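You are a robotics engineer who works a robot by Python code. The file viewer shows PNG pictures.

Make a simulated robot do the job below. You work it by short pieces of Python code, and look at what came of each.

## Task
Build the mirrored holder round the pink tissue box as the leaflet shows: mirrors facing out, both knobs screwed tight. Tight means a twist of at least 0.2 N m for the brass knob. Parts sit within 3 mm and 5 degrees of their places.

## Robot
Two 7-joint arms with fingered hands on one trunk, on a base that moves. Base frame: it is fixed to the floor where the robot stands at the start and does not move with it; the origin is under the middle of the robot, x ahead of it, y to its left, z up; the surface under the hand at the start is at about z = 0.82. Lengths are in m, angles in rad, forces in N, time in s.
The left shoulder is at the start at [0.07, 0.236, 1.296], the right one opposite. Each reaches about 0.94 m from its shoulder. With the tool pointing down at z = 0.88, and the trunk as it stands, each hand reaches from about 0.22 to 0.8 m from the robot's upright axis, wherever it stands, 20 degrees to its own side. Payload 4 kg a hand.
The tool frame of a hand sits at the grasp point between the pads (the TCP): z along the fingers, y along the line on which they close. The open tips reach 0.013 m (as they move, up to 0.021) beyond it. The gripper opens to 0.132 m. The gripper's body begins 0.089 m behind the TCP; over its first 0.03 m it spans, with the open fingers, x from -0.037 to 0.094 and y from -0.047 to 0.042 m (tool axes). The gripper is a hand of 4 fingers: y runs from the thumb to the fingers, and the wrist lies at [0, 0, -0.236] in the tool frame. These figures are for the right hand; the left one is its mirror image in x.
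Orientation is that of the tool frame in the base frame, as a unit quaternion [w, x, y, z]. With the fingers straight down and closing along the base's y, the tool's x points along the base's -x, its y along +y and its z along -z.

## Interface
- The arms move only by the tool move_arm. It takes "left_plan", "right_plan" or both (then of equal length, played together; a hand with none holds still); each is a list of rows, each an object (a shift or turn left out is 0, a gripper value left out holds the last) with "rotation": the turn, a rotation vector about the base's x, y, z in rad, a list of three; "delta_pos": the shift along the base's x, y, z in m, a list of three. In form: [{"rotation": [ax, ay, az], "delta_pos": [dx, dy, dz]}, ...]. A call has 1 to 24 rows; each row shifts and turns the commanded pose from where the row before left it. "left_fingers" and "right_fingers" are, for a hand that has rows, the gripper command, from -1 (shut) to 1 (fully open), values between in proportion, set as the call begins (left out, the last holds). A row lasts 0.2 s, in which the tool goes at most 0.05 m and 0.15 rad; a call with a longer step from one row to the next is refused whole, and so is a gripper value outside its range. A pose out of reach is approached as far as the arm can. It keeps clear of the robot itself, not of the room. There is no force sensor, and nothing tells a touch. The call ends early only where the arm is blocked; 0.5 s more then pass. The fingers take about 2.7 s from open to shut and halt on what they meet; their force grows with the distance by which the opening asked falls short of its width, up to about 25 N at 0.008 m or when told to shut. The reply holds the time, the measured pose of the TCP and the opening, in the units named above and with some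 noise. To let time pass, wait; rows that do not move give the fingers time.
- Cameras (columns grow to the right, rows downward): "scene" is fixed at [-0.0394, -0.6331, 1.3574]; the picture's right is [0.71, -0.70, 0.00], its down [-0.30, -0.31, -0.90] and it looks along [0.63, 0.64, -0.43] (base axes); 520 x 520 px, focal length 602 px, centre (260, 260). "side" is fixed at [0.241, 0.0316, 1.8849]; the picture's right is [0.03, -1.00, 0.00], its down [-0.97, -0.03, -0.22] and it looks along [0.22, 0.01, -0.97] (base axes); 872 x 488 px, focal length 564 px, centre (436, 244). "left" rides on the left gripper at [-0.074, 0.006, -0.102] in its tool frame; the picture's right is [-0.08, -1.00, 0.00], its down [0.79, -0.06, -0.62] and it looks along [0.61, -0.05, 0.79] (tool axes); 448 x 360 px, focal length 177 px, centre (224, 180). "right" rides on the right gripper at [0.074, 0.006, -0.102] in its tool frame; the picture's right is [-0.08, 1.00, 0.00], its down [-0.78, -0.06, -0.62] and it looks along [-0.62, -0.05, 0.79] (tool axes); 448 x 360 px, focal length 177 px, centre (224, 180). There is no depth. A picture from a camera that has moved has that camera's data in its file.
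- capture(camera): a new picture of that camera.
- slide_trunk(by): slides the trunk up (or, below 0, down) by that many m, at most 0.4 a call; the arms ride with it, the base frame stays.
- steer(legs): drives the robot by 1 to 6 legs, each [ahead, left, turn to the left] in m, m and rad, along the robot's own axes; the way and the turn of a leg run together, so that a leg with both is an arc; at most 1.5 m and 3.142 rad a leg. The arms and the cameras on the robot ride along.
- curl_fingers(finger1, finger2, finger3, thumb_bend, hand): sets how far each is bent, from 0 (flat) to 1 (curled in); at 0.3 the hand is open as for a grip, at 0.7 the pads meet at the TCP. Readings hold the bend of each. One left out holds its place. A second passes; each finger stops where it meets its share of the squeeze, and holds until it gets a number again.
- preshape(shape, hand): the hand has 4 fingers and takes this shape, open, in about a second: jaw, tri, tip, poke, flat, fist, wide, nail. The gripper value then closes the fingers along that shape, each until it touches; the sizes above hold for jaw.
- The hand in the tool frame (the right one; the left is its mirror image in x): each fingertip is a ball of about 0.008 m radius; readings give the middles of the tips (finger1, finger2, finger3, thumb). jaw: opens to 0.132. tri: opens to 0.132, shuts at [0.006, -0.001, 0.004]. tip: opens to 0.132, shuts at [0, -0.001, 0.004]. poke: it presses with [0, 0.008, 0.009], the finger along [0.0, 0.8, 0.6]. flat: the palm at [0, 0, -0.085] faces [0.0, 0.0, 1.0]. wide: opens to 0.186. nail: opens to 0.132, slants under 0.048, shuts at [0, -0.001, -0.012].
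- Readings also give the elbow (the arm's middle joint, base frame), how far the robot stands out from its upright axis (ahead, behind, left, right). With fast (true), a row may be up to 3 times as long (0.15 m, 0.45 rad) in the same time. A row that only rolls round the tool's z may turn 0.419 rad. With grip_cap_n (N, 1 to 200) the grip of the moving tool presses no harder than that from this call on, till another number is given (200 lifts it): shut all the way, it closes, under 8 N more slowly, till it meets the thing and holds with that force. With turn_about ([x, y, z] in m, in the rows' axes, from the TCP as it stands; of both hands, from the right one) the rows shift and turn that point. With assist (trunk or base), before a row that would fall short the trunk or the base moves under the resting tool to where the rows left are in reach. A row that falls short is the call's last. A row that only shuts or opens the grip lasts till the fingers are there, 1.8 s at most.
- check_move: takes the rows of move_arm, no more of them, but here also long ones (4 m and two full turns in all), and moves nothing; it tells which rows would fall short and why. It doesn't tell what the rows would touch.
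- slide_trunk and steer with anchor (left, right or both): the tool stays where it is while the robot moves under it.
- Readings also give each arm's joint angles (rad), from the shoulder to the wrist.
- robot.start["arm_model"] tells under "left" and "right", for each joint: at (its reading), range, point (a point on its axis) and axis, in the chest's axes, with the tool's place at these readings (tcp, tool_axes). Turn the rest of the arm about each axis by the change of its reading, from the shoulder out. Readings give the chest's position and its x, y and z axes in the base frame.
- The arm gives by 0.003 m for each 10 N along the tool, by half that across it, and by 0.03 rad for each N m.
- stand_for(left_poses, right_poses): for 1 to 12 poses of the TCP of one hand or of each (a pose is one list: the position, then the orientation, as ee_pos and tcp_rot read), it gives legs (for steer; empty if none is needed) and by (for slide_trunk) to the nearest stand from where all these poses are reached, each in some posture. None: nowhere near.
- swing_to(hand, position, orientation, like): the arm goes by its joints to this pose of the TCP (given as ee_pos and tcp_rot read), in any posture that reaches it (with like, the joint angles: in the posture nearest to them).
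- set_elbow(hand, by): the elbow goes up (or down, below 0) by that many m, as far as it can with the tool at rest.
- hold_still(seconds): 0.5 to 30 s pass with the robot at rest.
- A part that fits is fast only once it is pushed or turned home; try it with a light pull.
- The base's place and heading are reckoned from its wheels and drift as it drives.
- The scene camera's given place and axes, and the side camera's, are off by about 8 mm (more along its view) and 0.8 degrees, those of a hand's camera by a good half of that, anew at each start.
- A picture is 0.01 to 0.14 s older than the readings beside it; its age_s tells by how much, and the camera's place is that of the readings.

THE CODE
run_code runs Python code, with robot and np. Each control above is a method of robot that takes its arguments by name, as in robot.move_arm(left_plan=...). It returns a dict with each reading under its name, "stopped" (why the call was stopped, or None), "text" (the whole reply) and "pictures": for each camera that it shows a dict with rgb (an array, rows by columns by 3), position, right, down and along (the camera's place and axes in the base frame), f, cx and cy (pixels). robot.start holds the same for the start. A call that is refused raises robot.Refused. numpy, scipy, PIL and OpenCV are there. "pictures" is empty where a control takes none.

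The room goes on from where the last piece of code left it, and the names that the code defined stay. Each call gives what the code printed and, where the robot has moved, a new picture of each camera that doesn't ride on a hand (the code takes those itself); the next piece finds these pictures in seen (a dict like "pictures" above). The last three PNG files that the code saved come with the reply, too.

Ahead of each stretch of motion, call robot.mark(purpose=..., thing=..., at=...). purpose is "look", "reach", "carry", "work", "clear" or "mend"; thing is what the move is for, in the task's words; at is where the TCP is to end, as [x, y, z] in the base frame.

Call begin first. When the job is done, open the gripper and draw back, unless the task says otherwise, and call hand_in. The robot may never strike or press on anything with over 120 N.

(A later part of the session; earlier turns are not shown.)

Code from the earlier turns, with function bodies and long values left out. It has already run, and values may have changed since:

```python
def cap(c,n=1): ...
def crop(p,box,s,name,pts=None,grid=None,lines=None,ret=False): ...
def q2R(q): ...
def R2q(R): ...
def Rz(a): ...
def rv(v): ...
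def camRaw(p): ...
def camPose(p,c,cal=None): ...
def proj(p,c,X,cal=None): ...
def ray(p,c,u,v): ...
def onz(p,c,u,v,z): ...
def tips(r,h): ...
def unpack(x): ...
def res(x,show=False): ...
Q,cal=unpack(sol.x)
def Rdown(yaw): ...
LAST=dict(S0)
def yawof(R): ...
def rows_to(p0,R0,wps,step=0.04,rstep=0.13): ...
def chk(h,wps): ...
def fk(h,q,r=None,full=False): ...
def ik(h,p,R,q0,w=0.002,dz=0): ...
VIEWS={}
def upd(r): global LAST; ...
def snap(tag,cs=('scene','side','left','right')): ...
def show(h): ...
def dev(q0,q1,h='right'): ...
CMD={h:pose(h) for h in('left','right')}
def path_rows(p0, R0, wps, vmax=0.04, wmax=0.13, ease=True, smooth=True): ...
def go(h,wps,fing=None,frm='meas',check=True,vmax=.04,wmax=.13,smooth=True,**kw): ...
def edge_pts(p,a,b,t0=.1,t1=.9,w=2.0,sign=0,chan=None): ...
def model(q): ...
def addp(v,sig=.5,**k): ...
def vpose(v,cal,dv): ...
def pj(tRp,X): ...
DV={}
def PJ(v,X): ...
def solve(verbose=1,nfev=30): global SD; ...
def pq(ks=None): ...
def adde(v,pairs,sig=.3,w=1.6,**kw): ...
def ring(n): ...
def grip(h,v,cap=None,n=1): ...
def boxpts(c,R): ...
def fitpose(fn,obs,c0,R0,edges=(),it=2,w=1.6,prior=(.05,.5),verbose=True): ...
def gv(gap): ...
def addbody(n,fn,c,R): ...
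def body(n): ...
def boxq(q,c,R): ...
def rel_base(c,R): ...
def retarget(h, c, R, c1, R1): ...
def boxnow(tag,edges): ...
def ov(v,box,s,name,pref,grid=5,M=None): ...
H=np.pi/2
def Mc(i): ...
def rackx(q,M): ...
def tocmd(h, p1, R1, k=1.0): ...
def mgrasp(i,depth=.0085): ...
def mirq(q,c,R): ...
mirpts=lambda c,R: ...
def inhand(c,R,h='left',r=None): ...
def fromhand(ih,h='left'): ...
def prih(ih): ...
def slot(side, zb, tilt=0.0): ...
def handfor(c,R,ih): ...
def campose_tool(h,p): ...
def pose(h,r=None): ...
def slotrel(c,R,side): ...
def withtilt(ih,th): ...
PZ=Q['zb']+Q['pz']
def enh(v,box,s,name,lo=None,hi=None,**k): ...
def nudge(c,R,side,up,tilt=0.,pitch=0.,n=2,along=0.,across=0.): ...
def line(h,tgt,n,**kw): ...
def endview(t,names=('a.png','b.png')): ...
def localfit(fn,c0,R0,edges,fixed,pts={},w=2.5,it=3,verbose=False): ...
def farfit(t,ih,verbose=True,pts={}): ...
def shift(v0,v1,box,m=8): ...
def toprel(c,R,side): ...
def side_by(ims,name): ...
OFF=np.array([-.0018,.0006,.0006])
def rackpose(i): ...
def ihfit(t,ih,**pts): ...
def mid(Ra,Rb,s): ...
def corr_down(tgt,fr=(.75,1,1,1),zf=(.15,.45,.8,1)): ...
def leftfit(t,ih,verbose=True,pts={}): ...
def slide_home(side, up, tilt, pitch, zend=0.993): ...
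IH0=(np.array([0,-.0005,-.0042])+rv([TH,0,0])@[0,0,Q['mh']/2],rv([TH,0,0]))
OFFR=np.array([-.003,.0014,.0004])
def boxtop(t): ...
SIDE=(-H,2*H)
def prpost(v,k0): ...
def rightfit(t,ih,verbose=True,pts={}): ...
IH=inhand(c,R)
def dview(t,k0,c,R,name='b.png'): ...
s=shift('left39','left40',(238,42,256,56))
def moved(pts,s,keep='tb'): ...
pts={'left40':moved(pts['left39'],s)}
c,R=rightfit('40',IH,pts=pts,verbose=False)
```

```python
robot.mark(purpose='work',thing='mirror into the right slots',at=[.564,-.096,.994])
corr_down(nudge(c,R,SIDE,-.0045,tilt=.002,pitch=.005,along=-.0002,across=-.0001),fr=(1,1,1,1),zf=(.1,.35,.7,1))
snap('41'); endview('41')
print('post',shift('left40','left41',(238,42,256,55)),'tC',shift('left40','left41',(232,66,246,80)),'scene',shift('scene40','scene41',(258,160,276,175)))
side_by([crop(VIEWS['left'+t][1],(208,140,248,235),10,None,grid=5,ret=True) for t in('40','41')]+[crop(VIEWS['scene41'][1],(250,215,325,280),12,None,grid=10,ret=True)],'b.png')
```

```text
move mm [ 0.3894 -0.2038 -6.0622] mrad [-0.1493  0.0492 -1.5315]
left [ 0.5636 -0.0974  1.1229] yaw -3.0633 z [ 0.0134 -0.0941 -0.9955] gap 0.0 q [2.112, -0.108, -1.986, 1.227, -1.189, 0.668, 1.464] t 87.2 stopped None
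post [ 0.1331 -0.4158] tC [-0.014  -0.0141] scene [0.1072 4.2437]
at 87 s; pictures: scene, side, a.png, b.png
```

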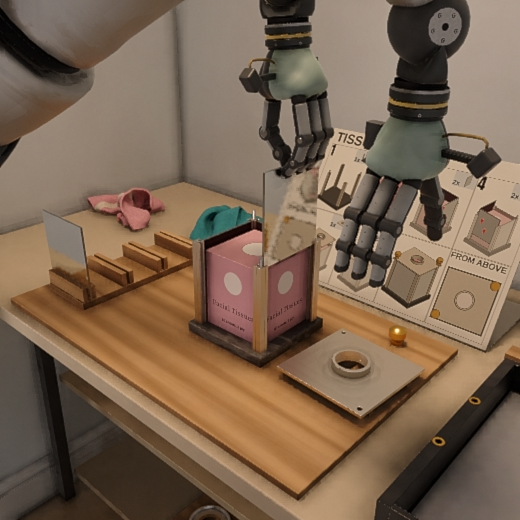

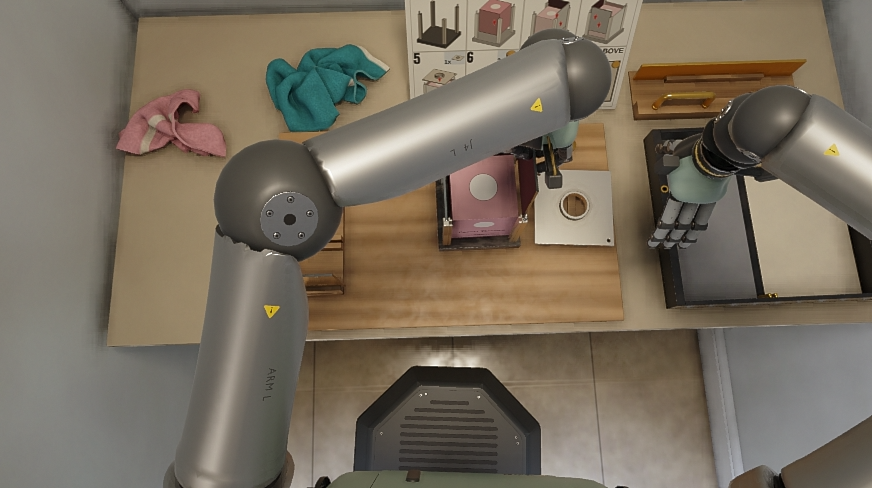

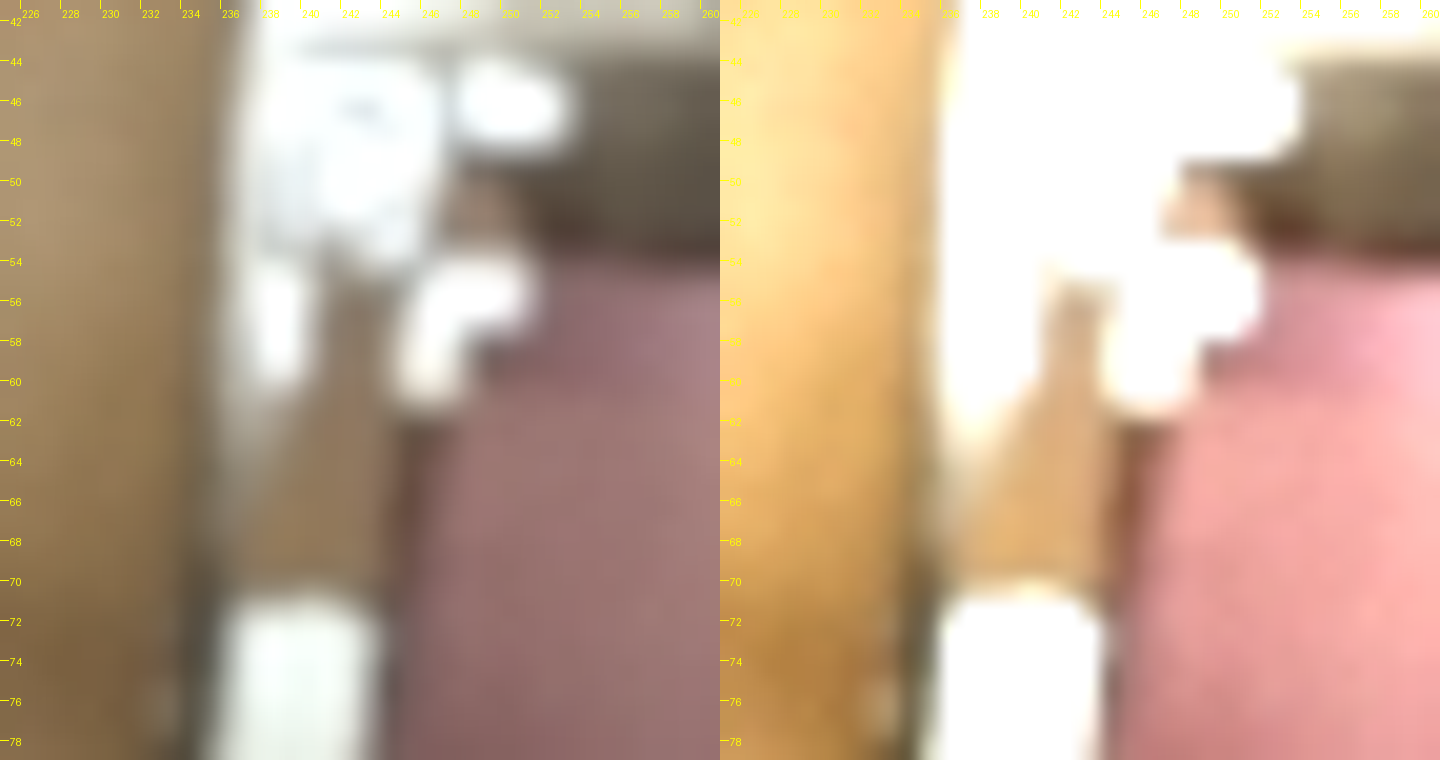

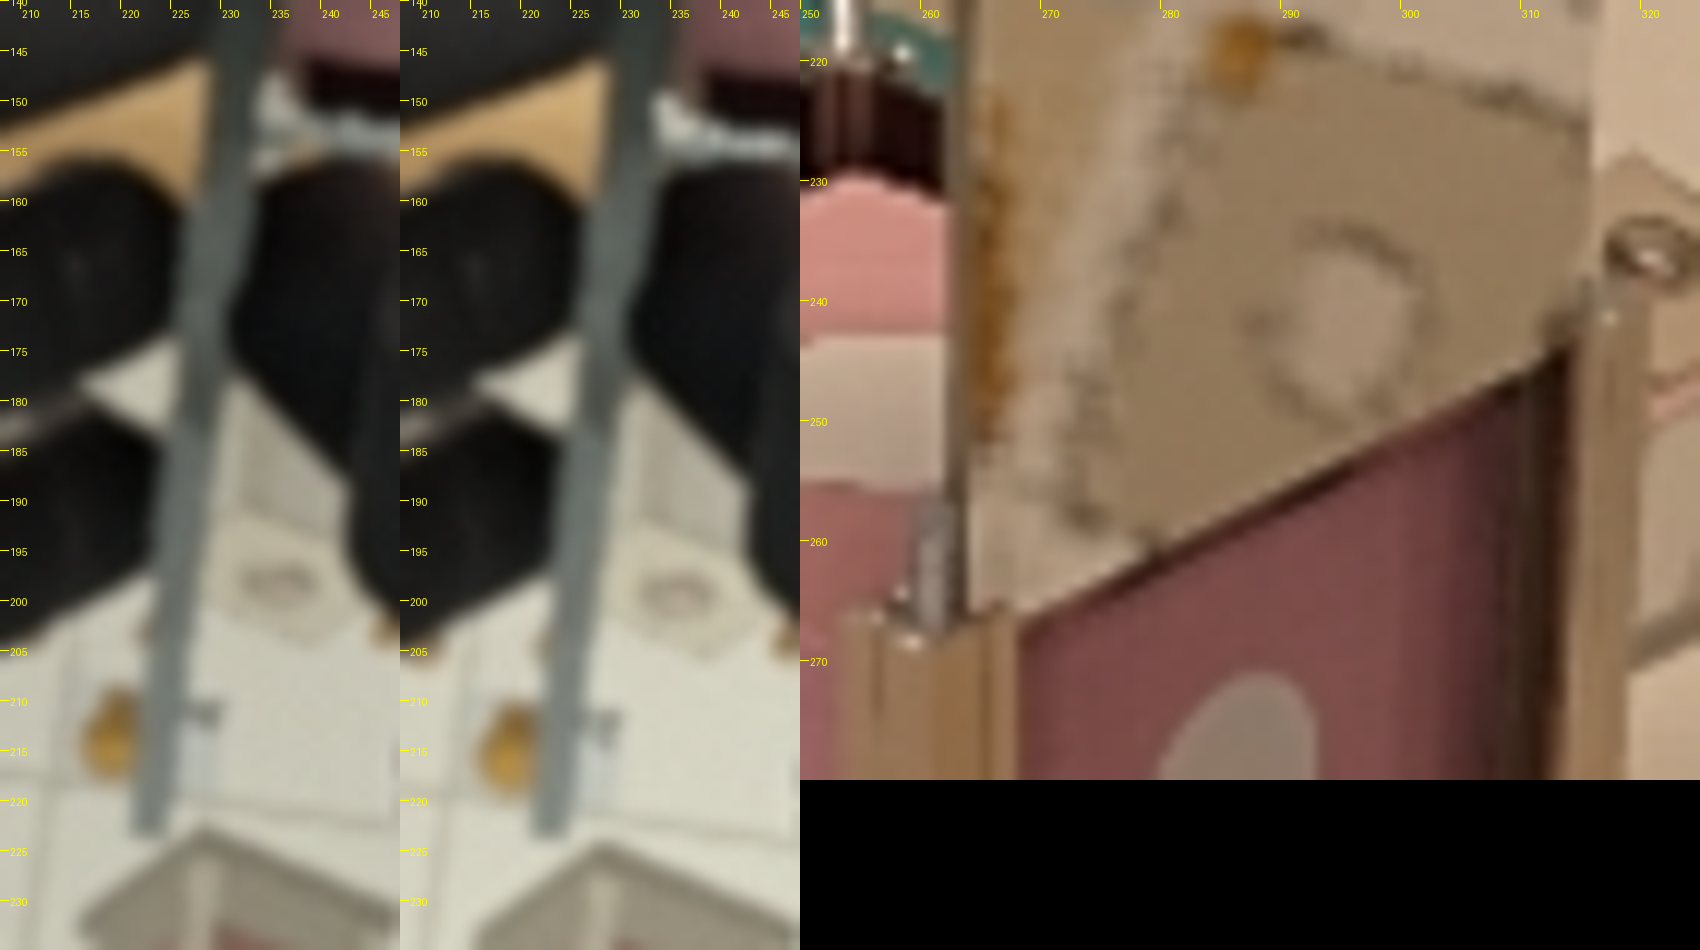

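```python
slide_home(SIDE,-.0045,.002,.005,zend=.9943)
snap('42'); print(LAST['left_fingertips'])
crop(VIEWS['left42'][1],(190,30,320,245),5,'a.png',grid=10)
crop(VIEWS['scene42'][1],(180,185,330,375),6,'b.png',grid=10)
print('base moved',shift('scene12','scene42',(240,352,280,372)),shift('scene12','scene42',(185,305,205,335)))
```

```text
left [ 0.5641 -0.0971  0.9952] yaw -3.0721 z [ 0.0055 -0.1023 -0.9947] gap 0.0 q [1.897, -0.106, -2.065, 1.269, -1.038, 0.469, 1.513] t 89.8 stopped None
[ 0.0006  0.0003 -0.    ] [-0.0024  0.0048 -0.    ] -0.12928521546911043
[[-0.0224, 0.0067, 0.005], [-0.0007, 0.0059, 0.0051], [0.0235, 0.0053, 0.0048], [-0.0004, -0.0113, 0.0047]]
base moved [0.1106 0.0867] [-0.0497  0.1757]
at 90 s; pictures: scene, side, a.png, b.png
```

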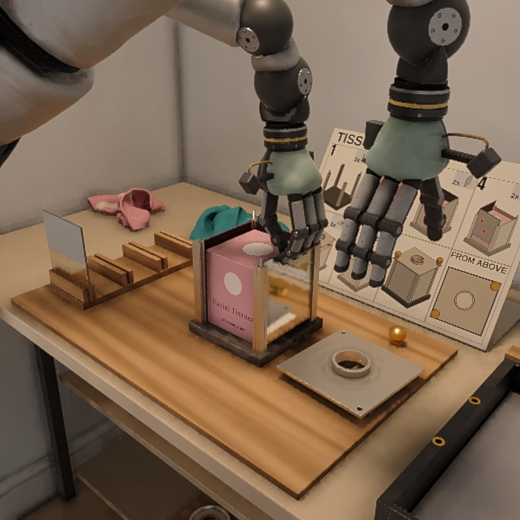

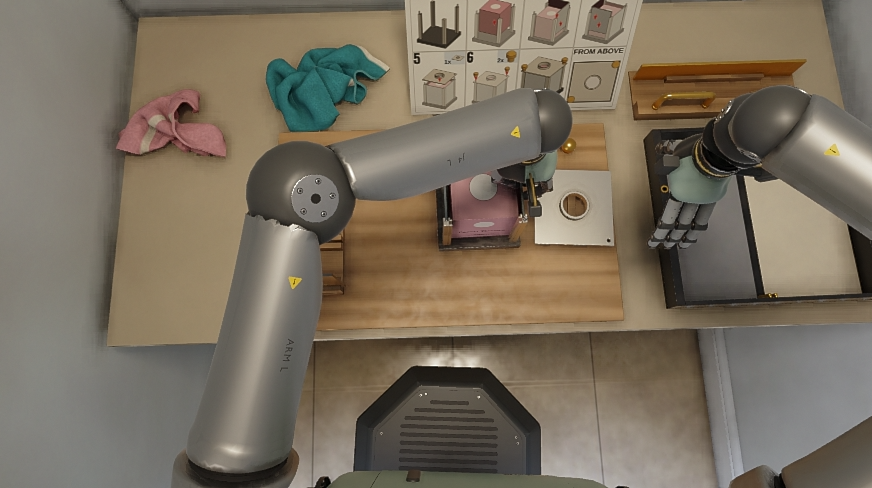

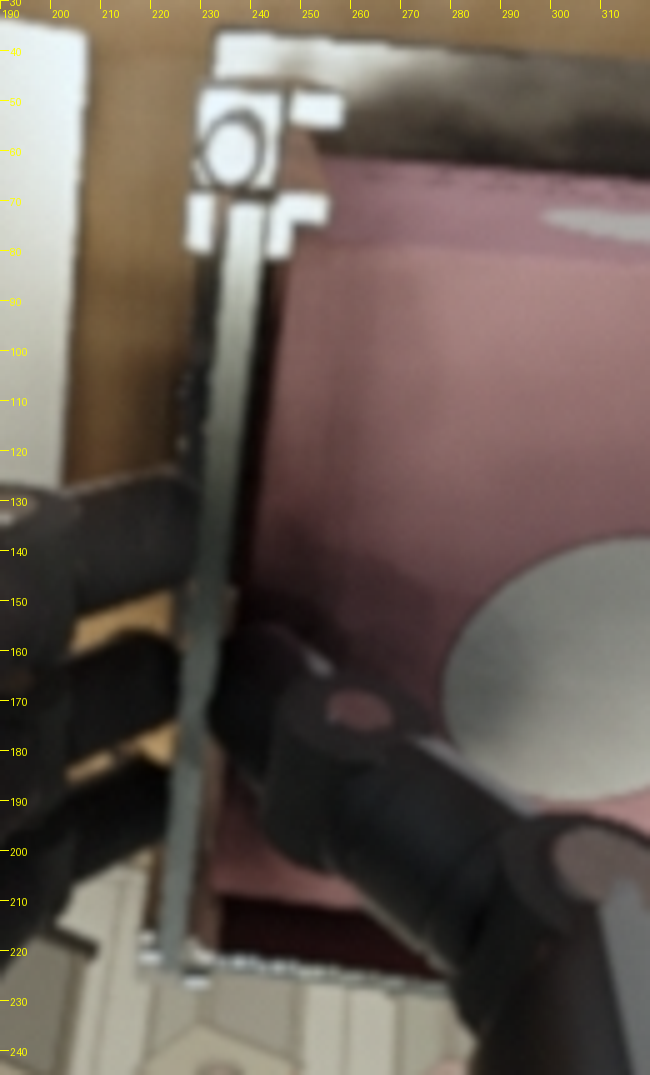

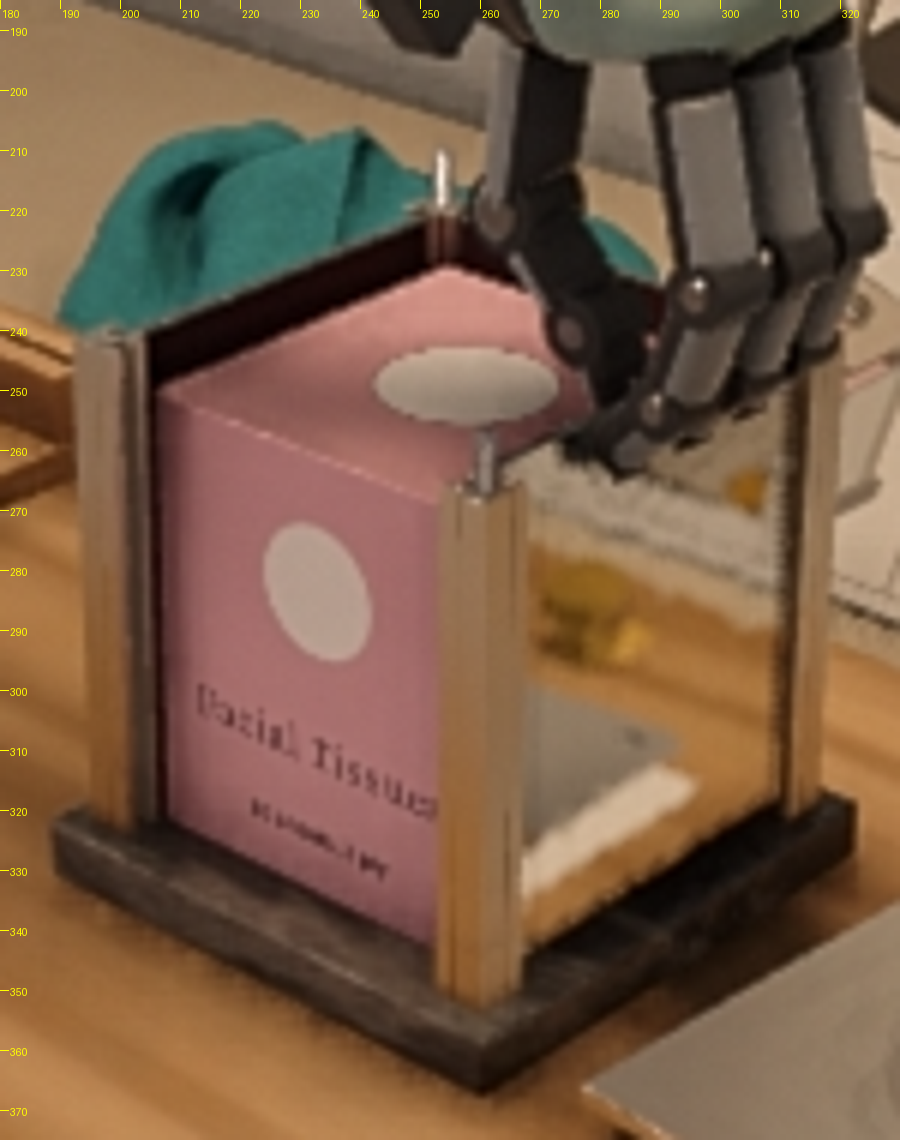

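```python
import inspect
robot.mark(purpose='clear',thing='right mirror',at=[.564,-.097,1.04])
grip('left',gv(.014),15)
snap('43')
crop(VIEWS['scene43'][1],(250,170,450,370),4,'a.png',grid=20)
crop(VIEWS['left43'][1],(100,60,348,300),4,'b.png',grid=20)
crop(VIEWS['right43'][1],(100,60,348,300),4,'c.png',grid=20)
```

```text
left [ 0.5648 -0.0964  0.9959] yaw -3.0708 z [ 0.0047 -0.1002 -0.995 ] gap 0.0143 q [1.895, -0.106, -2.065, 1.269, -1.038, 0.468, 1.513] t 91.3 stopped None
[0.66, 0.66, 0.66, 0.65] [[-0.0235, 0.0153, 0.0051], [-0.0002, 0.0142, 0.0051], [0.0233, 0.0154, 0.0048], [0.0006, -0.017, 0.0028]]
at 91 s; pictures: scene, side, a.png, b.png, c.png
```

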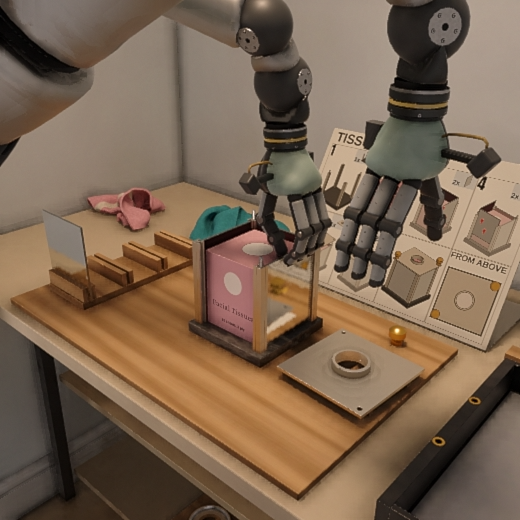

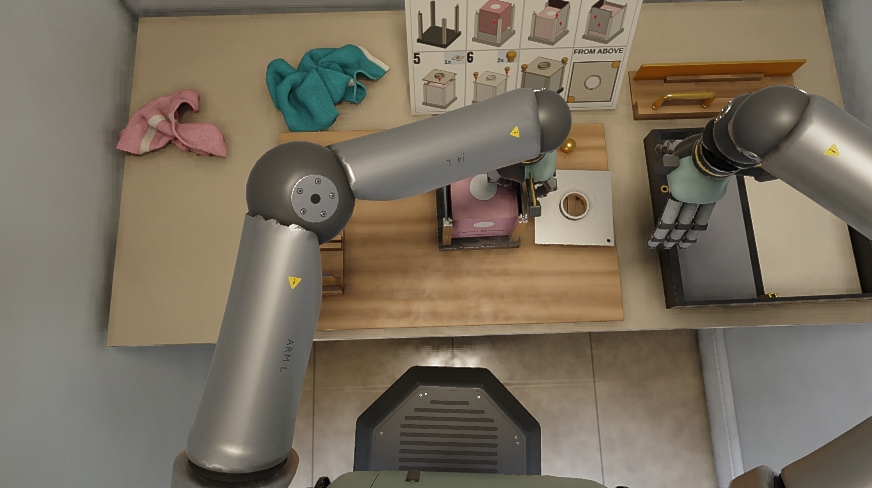

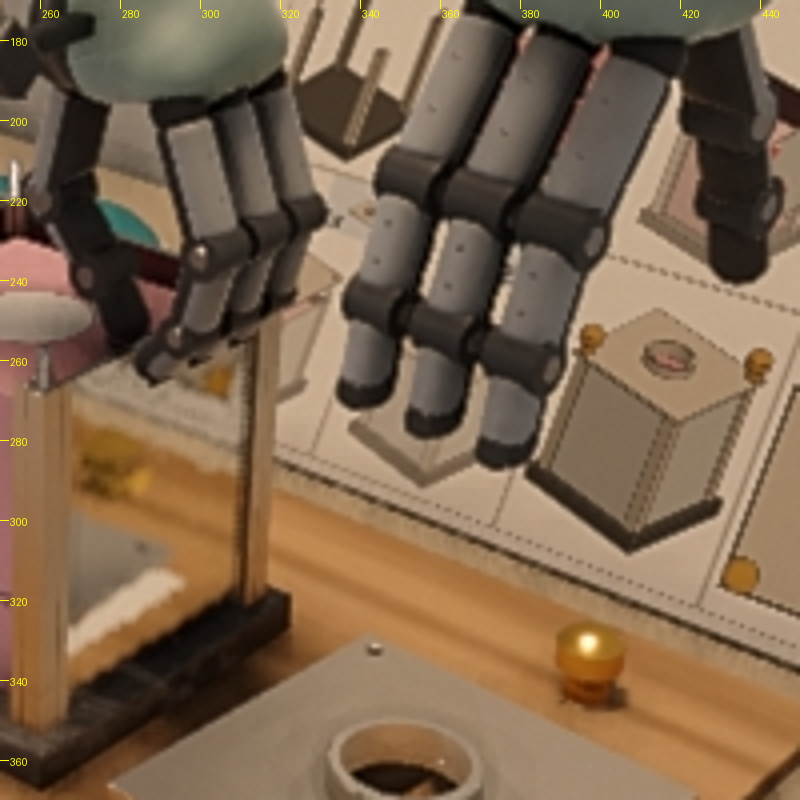

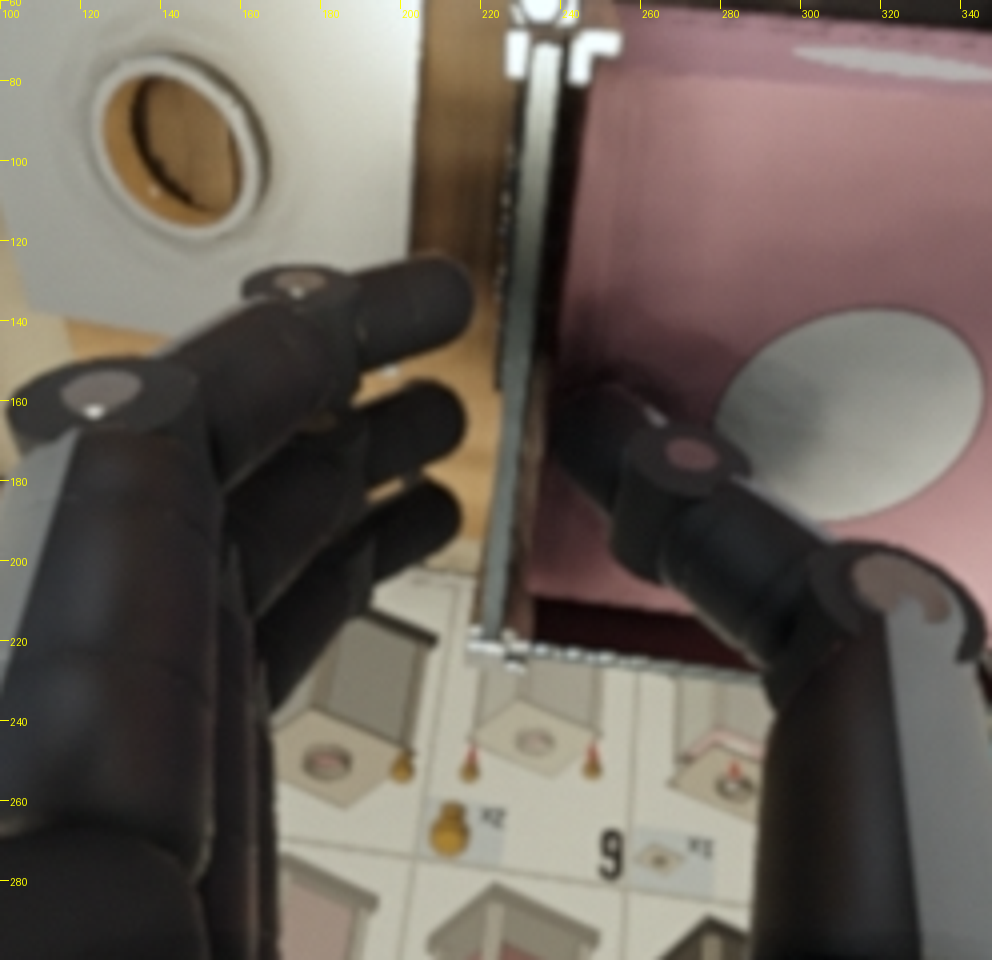

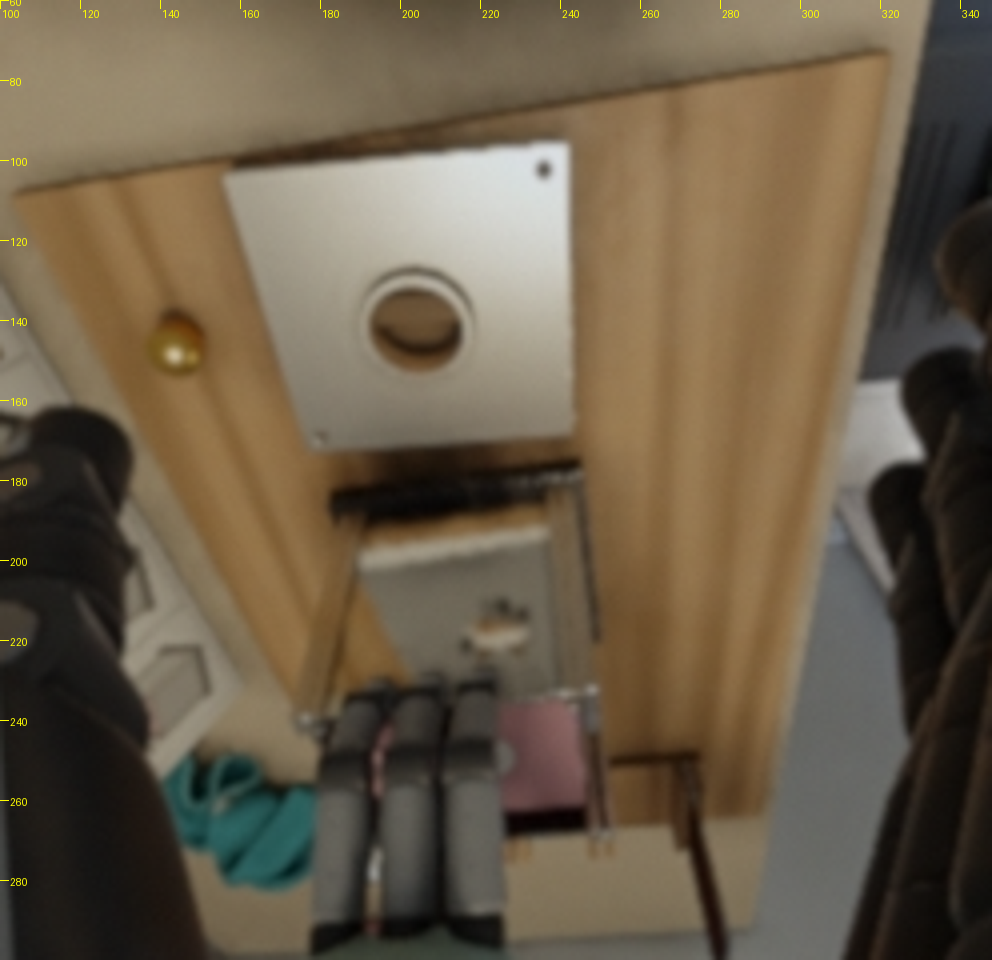

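```python
c,R=rackpose(1); M=mirpts(c,R)
ks=['tCF','tDF','tCT','tDT','bCF','bDF']
print({k:PJ('scene43',M[k])[0].round(1).tolist() for k in ks})
crop(VIEWS['scene43'][1],(30,195,110,315),9,'a.png',grid=10,pts=PJ('scene43',[M[k] for k in ks]))
g,Rg=handfor(c,R,IH0); print(g,Rg,yawof(Rg),IH0,OFFR)
print(boxtop('43'),body('B11'))
```

```text
{'tCF': [41.5, 209.5], 'tDF': [80.0, 227.8], 'tCT': [43.6, 208.9], 'tDT': [82.2, 227.1], 'bCF': [54.1, 279.5], 'bDF': [91.1, 301.6]}
[0.3947 0.2718 0.981 ] [[ 0.0581 -0.9956 -0.0734]
 [-0.9983 -0.0579 -0.0043]
 [-0.      0.0736 -0.9973]] 1.6289274843463104 (array([ 0.    , -0.0074,  0.0644]), array([[ 1.    ,  0.    ,  0.    ],
       [ 0.    ,  0.995 , -0.0998],
       [ 0.    ,  0.0998,  0.995 ]])) [-0.003   0.0014  0.0004]
sd [0.398  0.4188 0.2685 5.1221 4.1358 8.554 ]
(array([ 0.5579, -0.0347,  0.9175]), array([[ 0.9975, -0.0708,  0.008 ],
       [ 0.0707,  0.9974,  0.0146],
       [-0.009 , -0.0139,  0.9999]])) (array([ 0.5588, -0.032 ,  0.9164]), array([[ 0.9966, -0.0827,  0.    ],
       [ 0.0827,  0.9966, -0.0002],
       [-0.    ,  0.0002,  1.    ]]))
at 91 s; pictures: a.png
```

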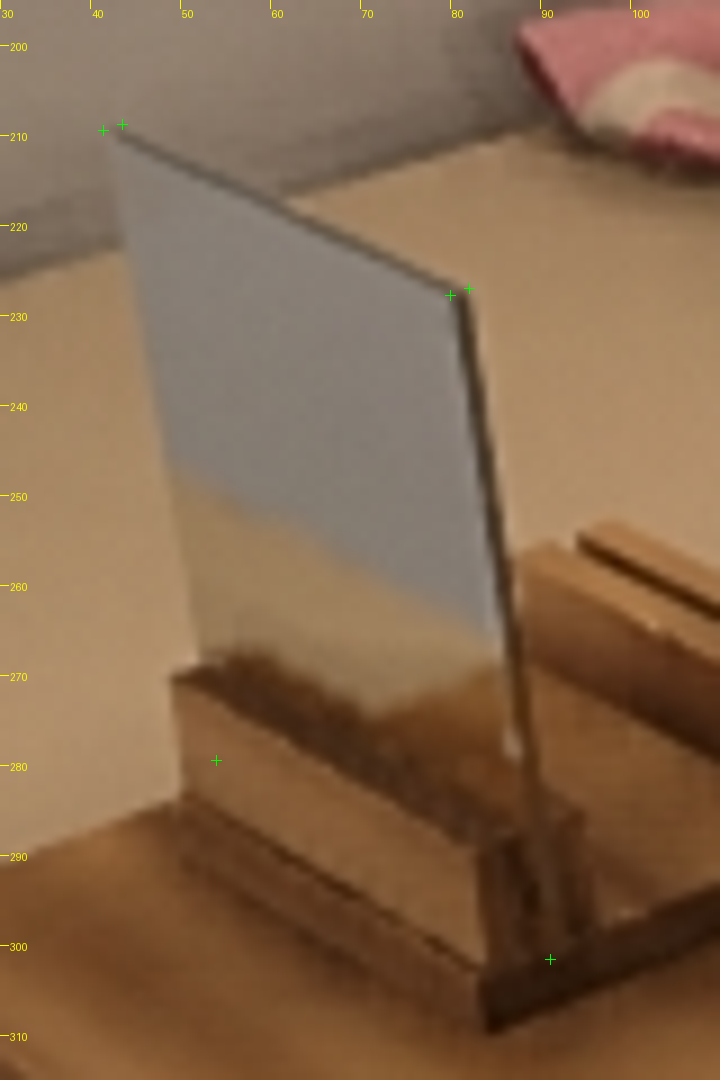

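```python
p,R0=CMD['left']
gt=g-OFFR+[.0005,0,0]
robot.mark(purpose='reach',thing='last mirror',at=gt.tolist())
wps=[(p+[0,0,.04],R0),(np.array([.535,-.02,1.055]),mid(R0,Rg,.22)),(np.array([.43,.2,1.05]),mid(R0,Rg,.85)),(gt+[0,0,.045],Rg),(gt+[0,0,.012],Rg),(gt,Rg)]
r=go('left',wps,fing=gv(.024),frm='cmd')
snap('44')
M=mirpts(*rackpose(1))
crop(VIEWS['left44'][1],(150,40,300,260),4,'a.png',grid=20,pts=PJ('left44',[M[k] for k in ['tCF','tCT','tDF','tDT']]))
print(pose('left')[0]-g)
```

```text
16 rows; err mm [-1.3544 -0.6432  2.0408] mrad [-1.3201 -0.377   1.3151]
left [0.3969 0.2698 0.9827] yaw 1.6301 z [-0.0731 -0.0057 -0.9973] gap 0.0239 q [2.145, 0.906, -2.299, 2.243, -1.18, 0.182, -0.281] t 95.5 stopped None
[ 0.0021 -0.002   0.0016]
at 96 s; pictures: scene, side, a.png
```

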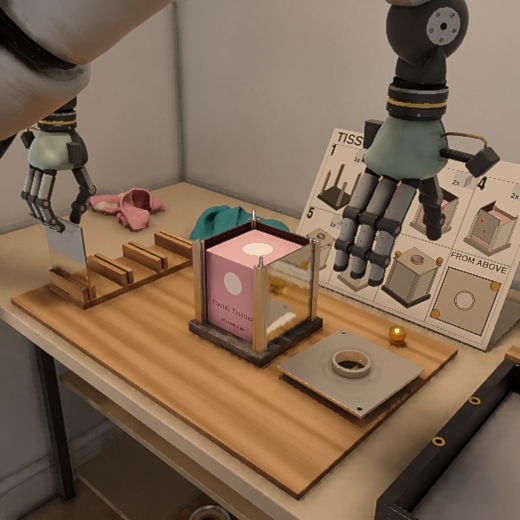

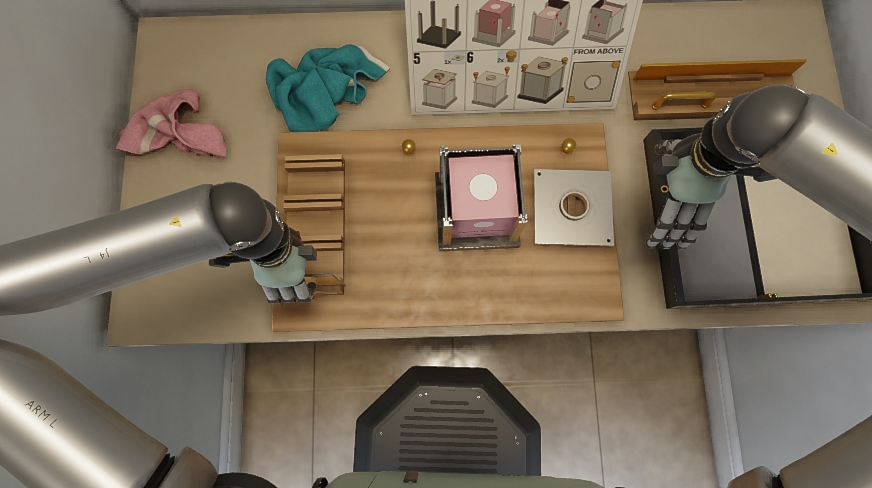

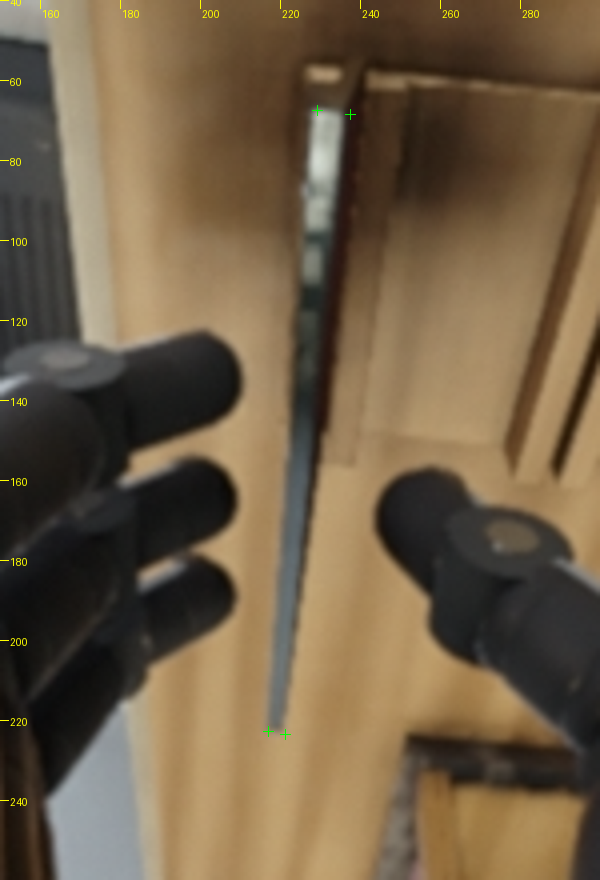

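```python
grip('left',-1,15)
p,R0=CMD['left']
robot.mark(purpose='carry',thing='last mirror',at=(p+[-.0015,0,.05]).tolist())
r=go('left',[(p+[-.0015,0,.05],R0)],frm='cmd',vmax=.02)
snap('45')
M=mirpts(*fromhand(IH0))
ks=['tCF','tCT','tDF','tDT','bCF','bCT']
print({k:PJ('left45',M[k])[0].round(1).tolist() for k in ks})
side_by([crop(VIEWS['left45'][1],(215,45,255,85),14,None,grid=4,ret=True),crop(VIEWS['left45'][1],(200,200,240,240),14,None,grid=4,ret=True)],'a.png')
crop(VIEWS['left45'][1],(150,20,300,260),4,'b.png',grid=20,pts=PJ('left45',[M[k] for k in ks]))
crop(VIEWS['scene45'][1],(10,120,120,315),5,'c.png',grid=10,pts=PJ('scene45',[M[k] for k in ks+['bDF']]))
```

```text
left [0.3964 0.2703 0.9812] yaw 1.63 z [-0.0752 -0.0054 -0.9972] gap 0.0011 q [2.145, 0.911, -2.302, 2.244, -1.18, 0.18, -0.286] t 97.6 stopped None
[0.7, 0.7, 0.7, 0.69] [[-0.0229, 0.007, 0.005], [-0.0006, 0.0072, 0.0057], [0.0225, 0.0065, 0.0046], [-0.0005, -0.0096, 0.0026]]
4 rows; err mm [-2.2629  0.818   2.622 ] mrad [0.2317 1.4417 2.3699]
left [0.3945 0.2712 1.0332] yaw 1.6313 z [-0.0749 -0.0042 -0.9972] gap 0.001 q [2.255, 0.939, -2.239, 2.272, -1.272, 0.304, -0.276] t 98.9 stopped None
{'tCF': [232.8, 73.7], 'tCT': [241.0, 74.5], 'tDF': [219.0, 226.2], 'tDT': [223.5, 226.8], 'bCF': [240.5, 56.5], 'bCT': [244.2, 56.8]}
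at 99 s; pictures: scene, side, a.png, b.png, c.png
```

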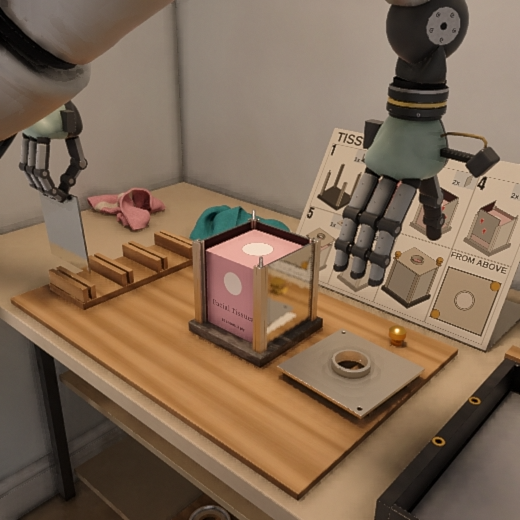

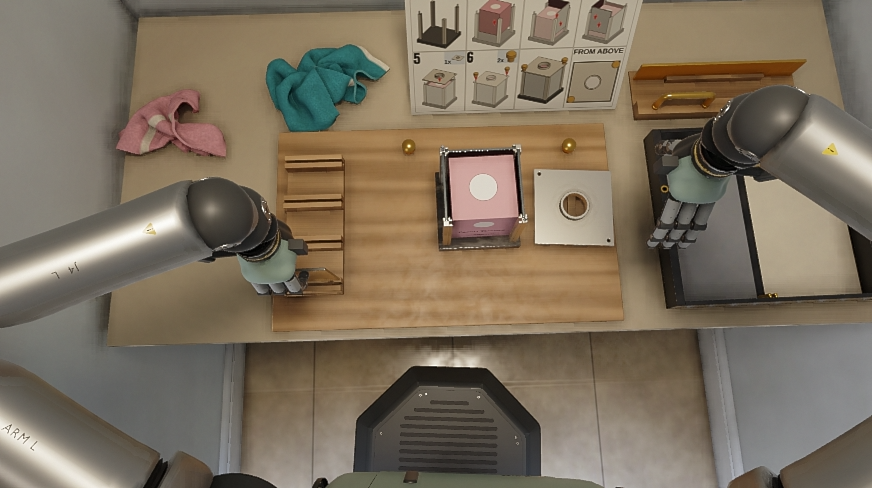

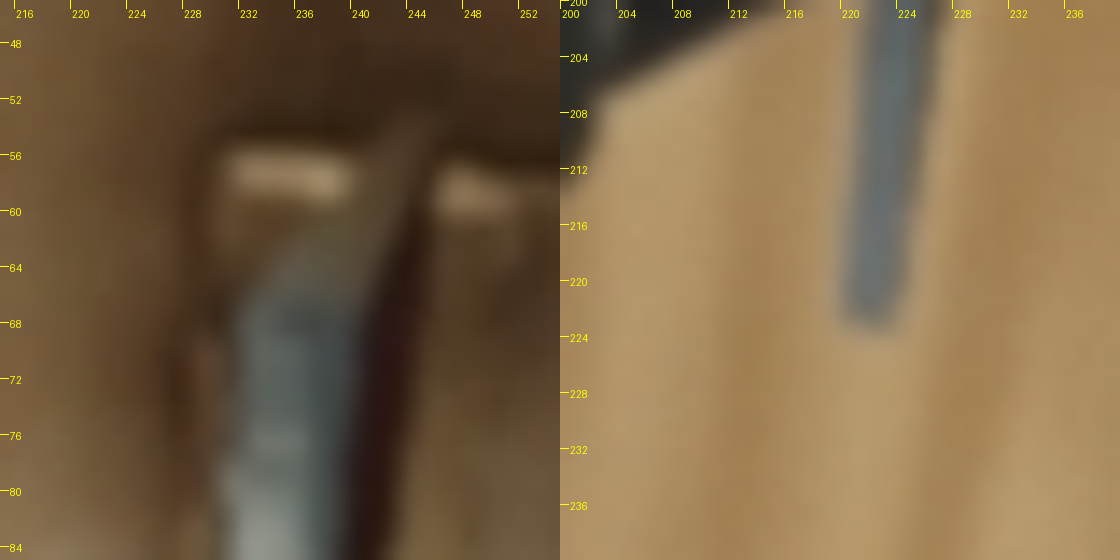

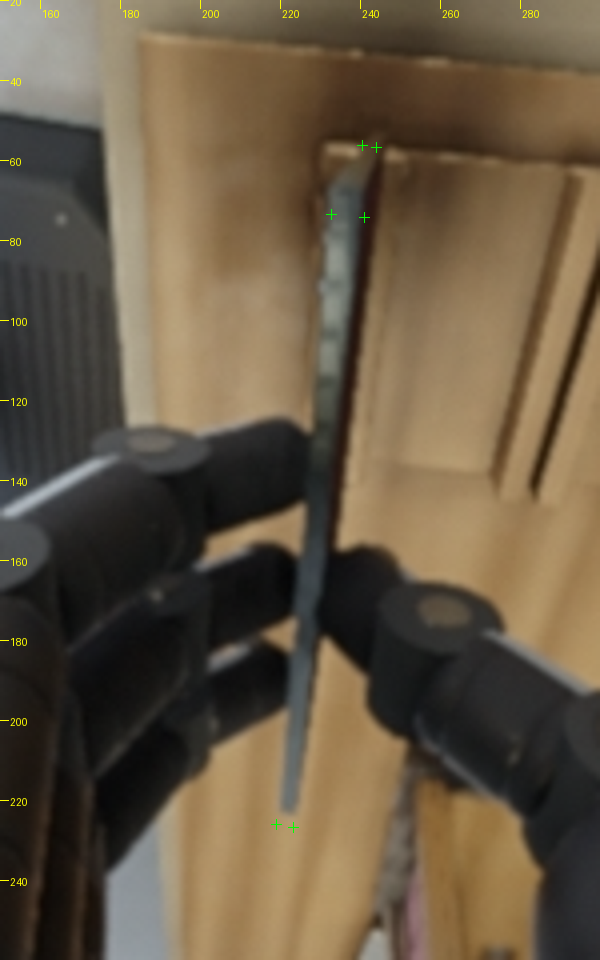

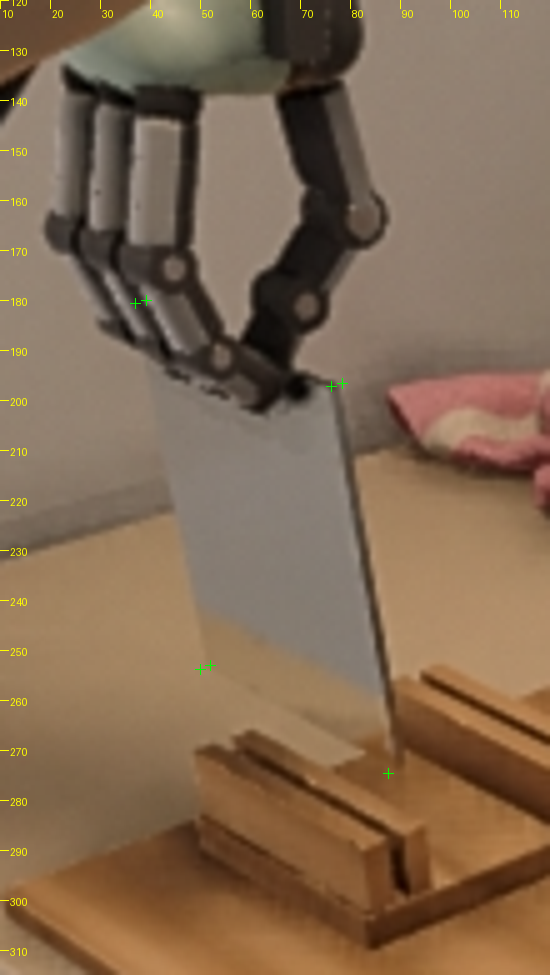

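```python
IH=ihfit('45',IH0,tCF=(232.2,67.3),tCT=(240.3,68),tDF=(219.9,222.9),tDT=(224.2,223.5),bC=(244.3,53.2))
SIDE=(np.pi,H)
t,Rt=handfor(*slot(SIDE,PZ+.021),withtilt(IH,.10))
t=t-OFF-[0,0,.001]
print(t,Rt)
p,R0=CMD['left']
wps=[(p+[.012,-.02,.06],mid(R0,Rt,.2)),(np.array([.435,.17,1.16]),mid(R0,Rt,.6)),(np.array([t[0]-.01,t[1]+.05,1.172]),Rt),(t+[0,0,.016],Rt),(t,Rt)]
print(robot.check_move(left_plan=path_rows(p,R0,wps,.035,.13))['text'])
```

```text
in hand: top mid [-2.4958 -0.4893 -2.6722] rot [ 0.1168 -0.0044 -0.0085]
[ 0.4961 -0.0397  1.1477] [[ 0.0656 -0.9929 -0.0993]
 [-0.9978 -0.0648 -0.0114]
 [ 0.0049  0.0998 -0.995 ]]
every row is in reach
left fingertips at the last pose, as now bent (base frame): [[0.485, -0.016, 1.146], [0.487, -0.039, 1.146], [0.488, -0.062, 1.146], [0.503, -0.038, 1.146]]
at 99 s; pictures: scene, side
```

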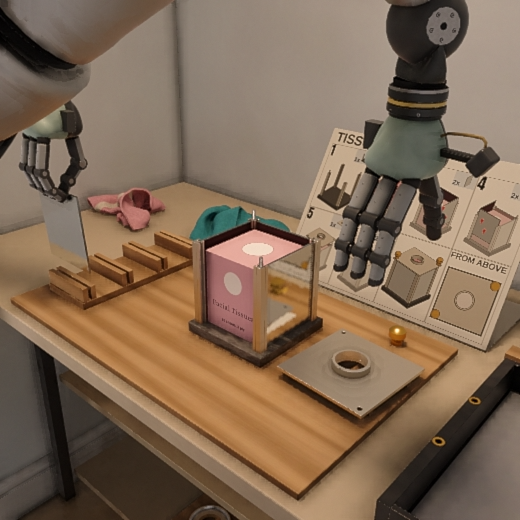

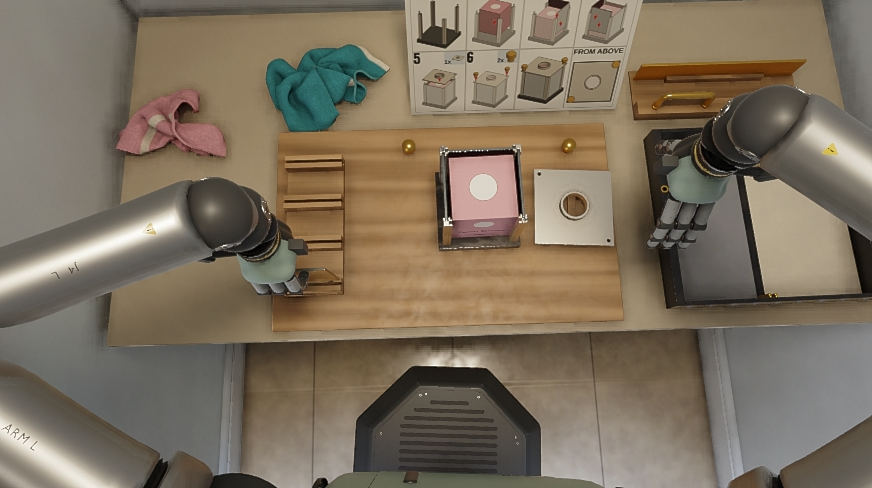

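```python
robot.mark(purpose='carry',thing='last mirror',at=[.494,-.039,.995])
r=go('left',wps,frm='cmd',vmax=.035)
snap('46')
M=mirpts(*fromhand(IH))
print({k:PJ('left46',M[k])[0].round(1).tolist() for k in ks+['bC']})
prpost('left46','NL'); prpost('left46','NR')
endview('46')
crop(VIEWS['left46'][1],(170,20,350,260),4,'b.png',grid=20)
crop(VIEWS['scene46'][1],(160,120,330,370),4,'c.png',grid=10,pts=PJ('scene46',[M[k] for k in ks+['bDF']]))
slotrel(*fromhand(IH),SIDE)
```

```text
13 rows; err mm [-2.6794 -0.2261  2.7526] mrad [ 7.3653 -0.969   1.2204]
left [ 0.4934 -0.0399  1.1505] yaw 1.6379 z [-0.0983 -0.0042 -0.9951] gap 0.0 q [2.248, 0.01, -1.997, 1.503, -1.21, 0.798, -0.03] t 101.9 stopped None
{'tCF': [232.1, 67.3], 'tCT': [240.4, 68.0], 'tDF': [219.8, 222.9], 'tDT': [224.3, 223.5], 'bCF': [242.4, 53.1], 'bCT': [246.1, 53.4], 'bC': [244.3, 53.2]}
{'atNL': [238.3, 36.6], 'stNL': [242.8, 47.2], 'pc1c1NL': [239.6, 41.8], 'pc1lNL': [238.2, 56.8], 'ps1lNL': [240.5, 57.0], 'ps0lNL': [245.0, 57.4], 'pi0lNL': [247.3, 57.6], 'pli0NL': [250.5, 54.5], 'pls0NL': [250.9, 51.6], 'pls1NL': [251.6, 45.9], 'plc1NL': [252.0, 42.8], 'pi0i0NL': [247.7, 54.2], 'ps0c0NL': [245.6, 51.9], 'ps1c0NL': [241.1, 51.5], 'pc0s0NL': [246.3, 51.2], 'pc0s1NL': [247.0, 45.5], 'CtNL': [248.6, 58.7]}
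{'atNR': [230.5, 122.6], 'stNR': [231.8, 151.1], 'pc1c1NR': [229.4, 148.8], 'pc1lNR': [230.2, 140.7], 'ps1lNR': [232.0, 140.8], 'ps0lNR': [235.3, 141.2], 'pi0lNR': [237.1, 141.4], 'pli0NR': [239.0, 143.5], 'pls0NR': [238.8, 145.1], 'pls1NR': [238.4, 148.1], 'plc1NR': [238.2, 149.7], 'pi0i0NR': [236.9, 143.3], 'ps0c0NR': [235.0, 144.3], 'ps1c0NR': [231.7, 144.0], 'pc0s0NR': [235.4, 144.8], 'pc0s1NR': [235.1, 147.8], 'CtNR': [239.0, 139.5]}
bC along -0.21 across -1.36 up 22.64 | bD along -0.21 across -1.52 up 21.79 | rot [ 0.0183 -0.0071 -0.0012]
at 102 s; pictures: scene, side, a.png, b.png, c.png
```

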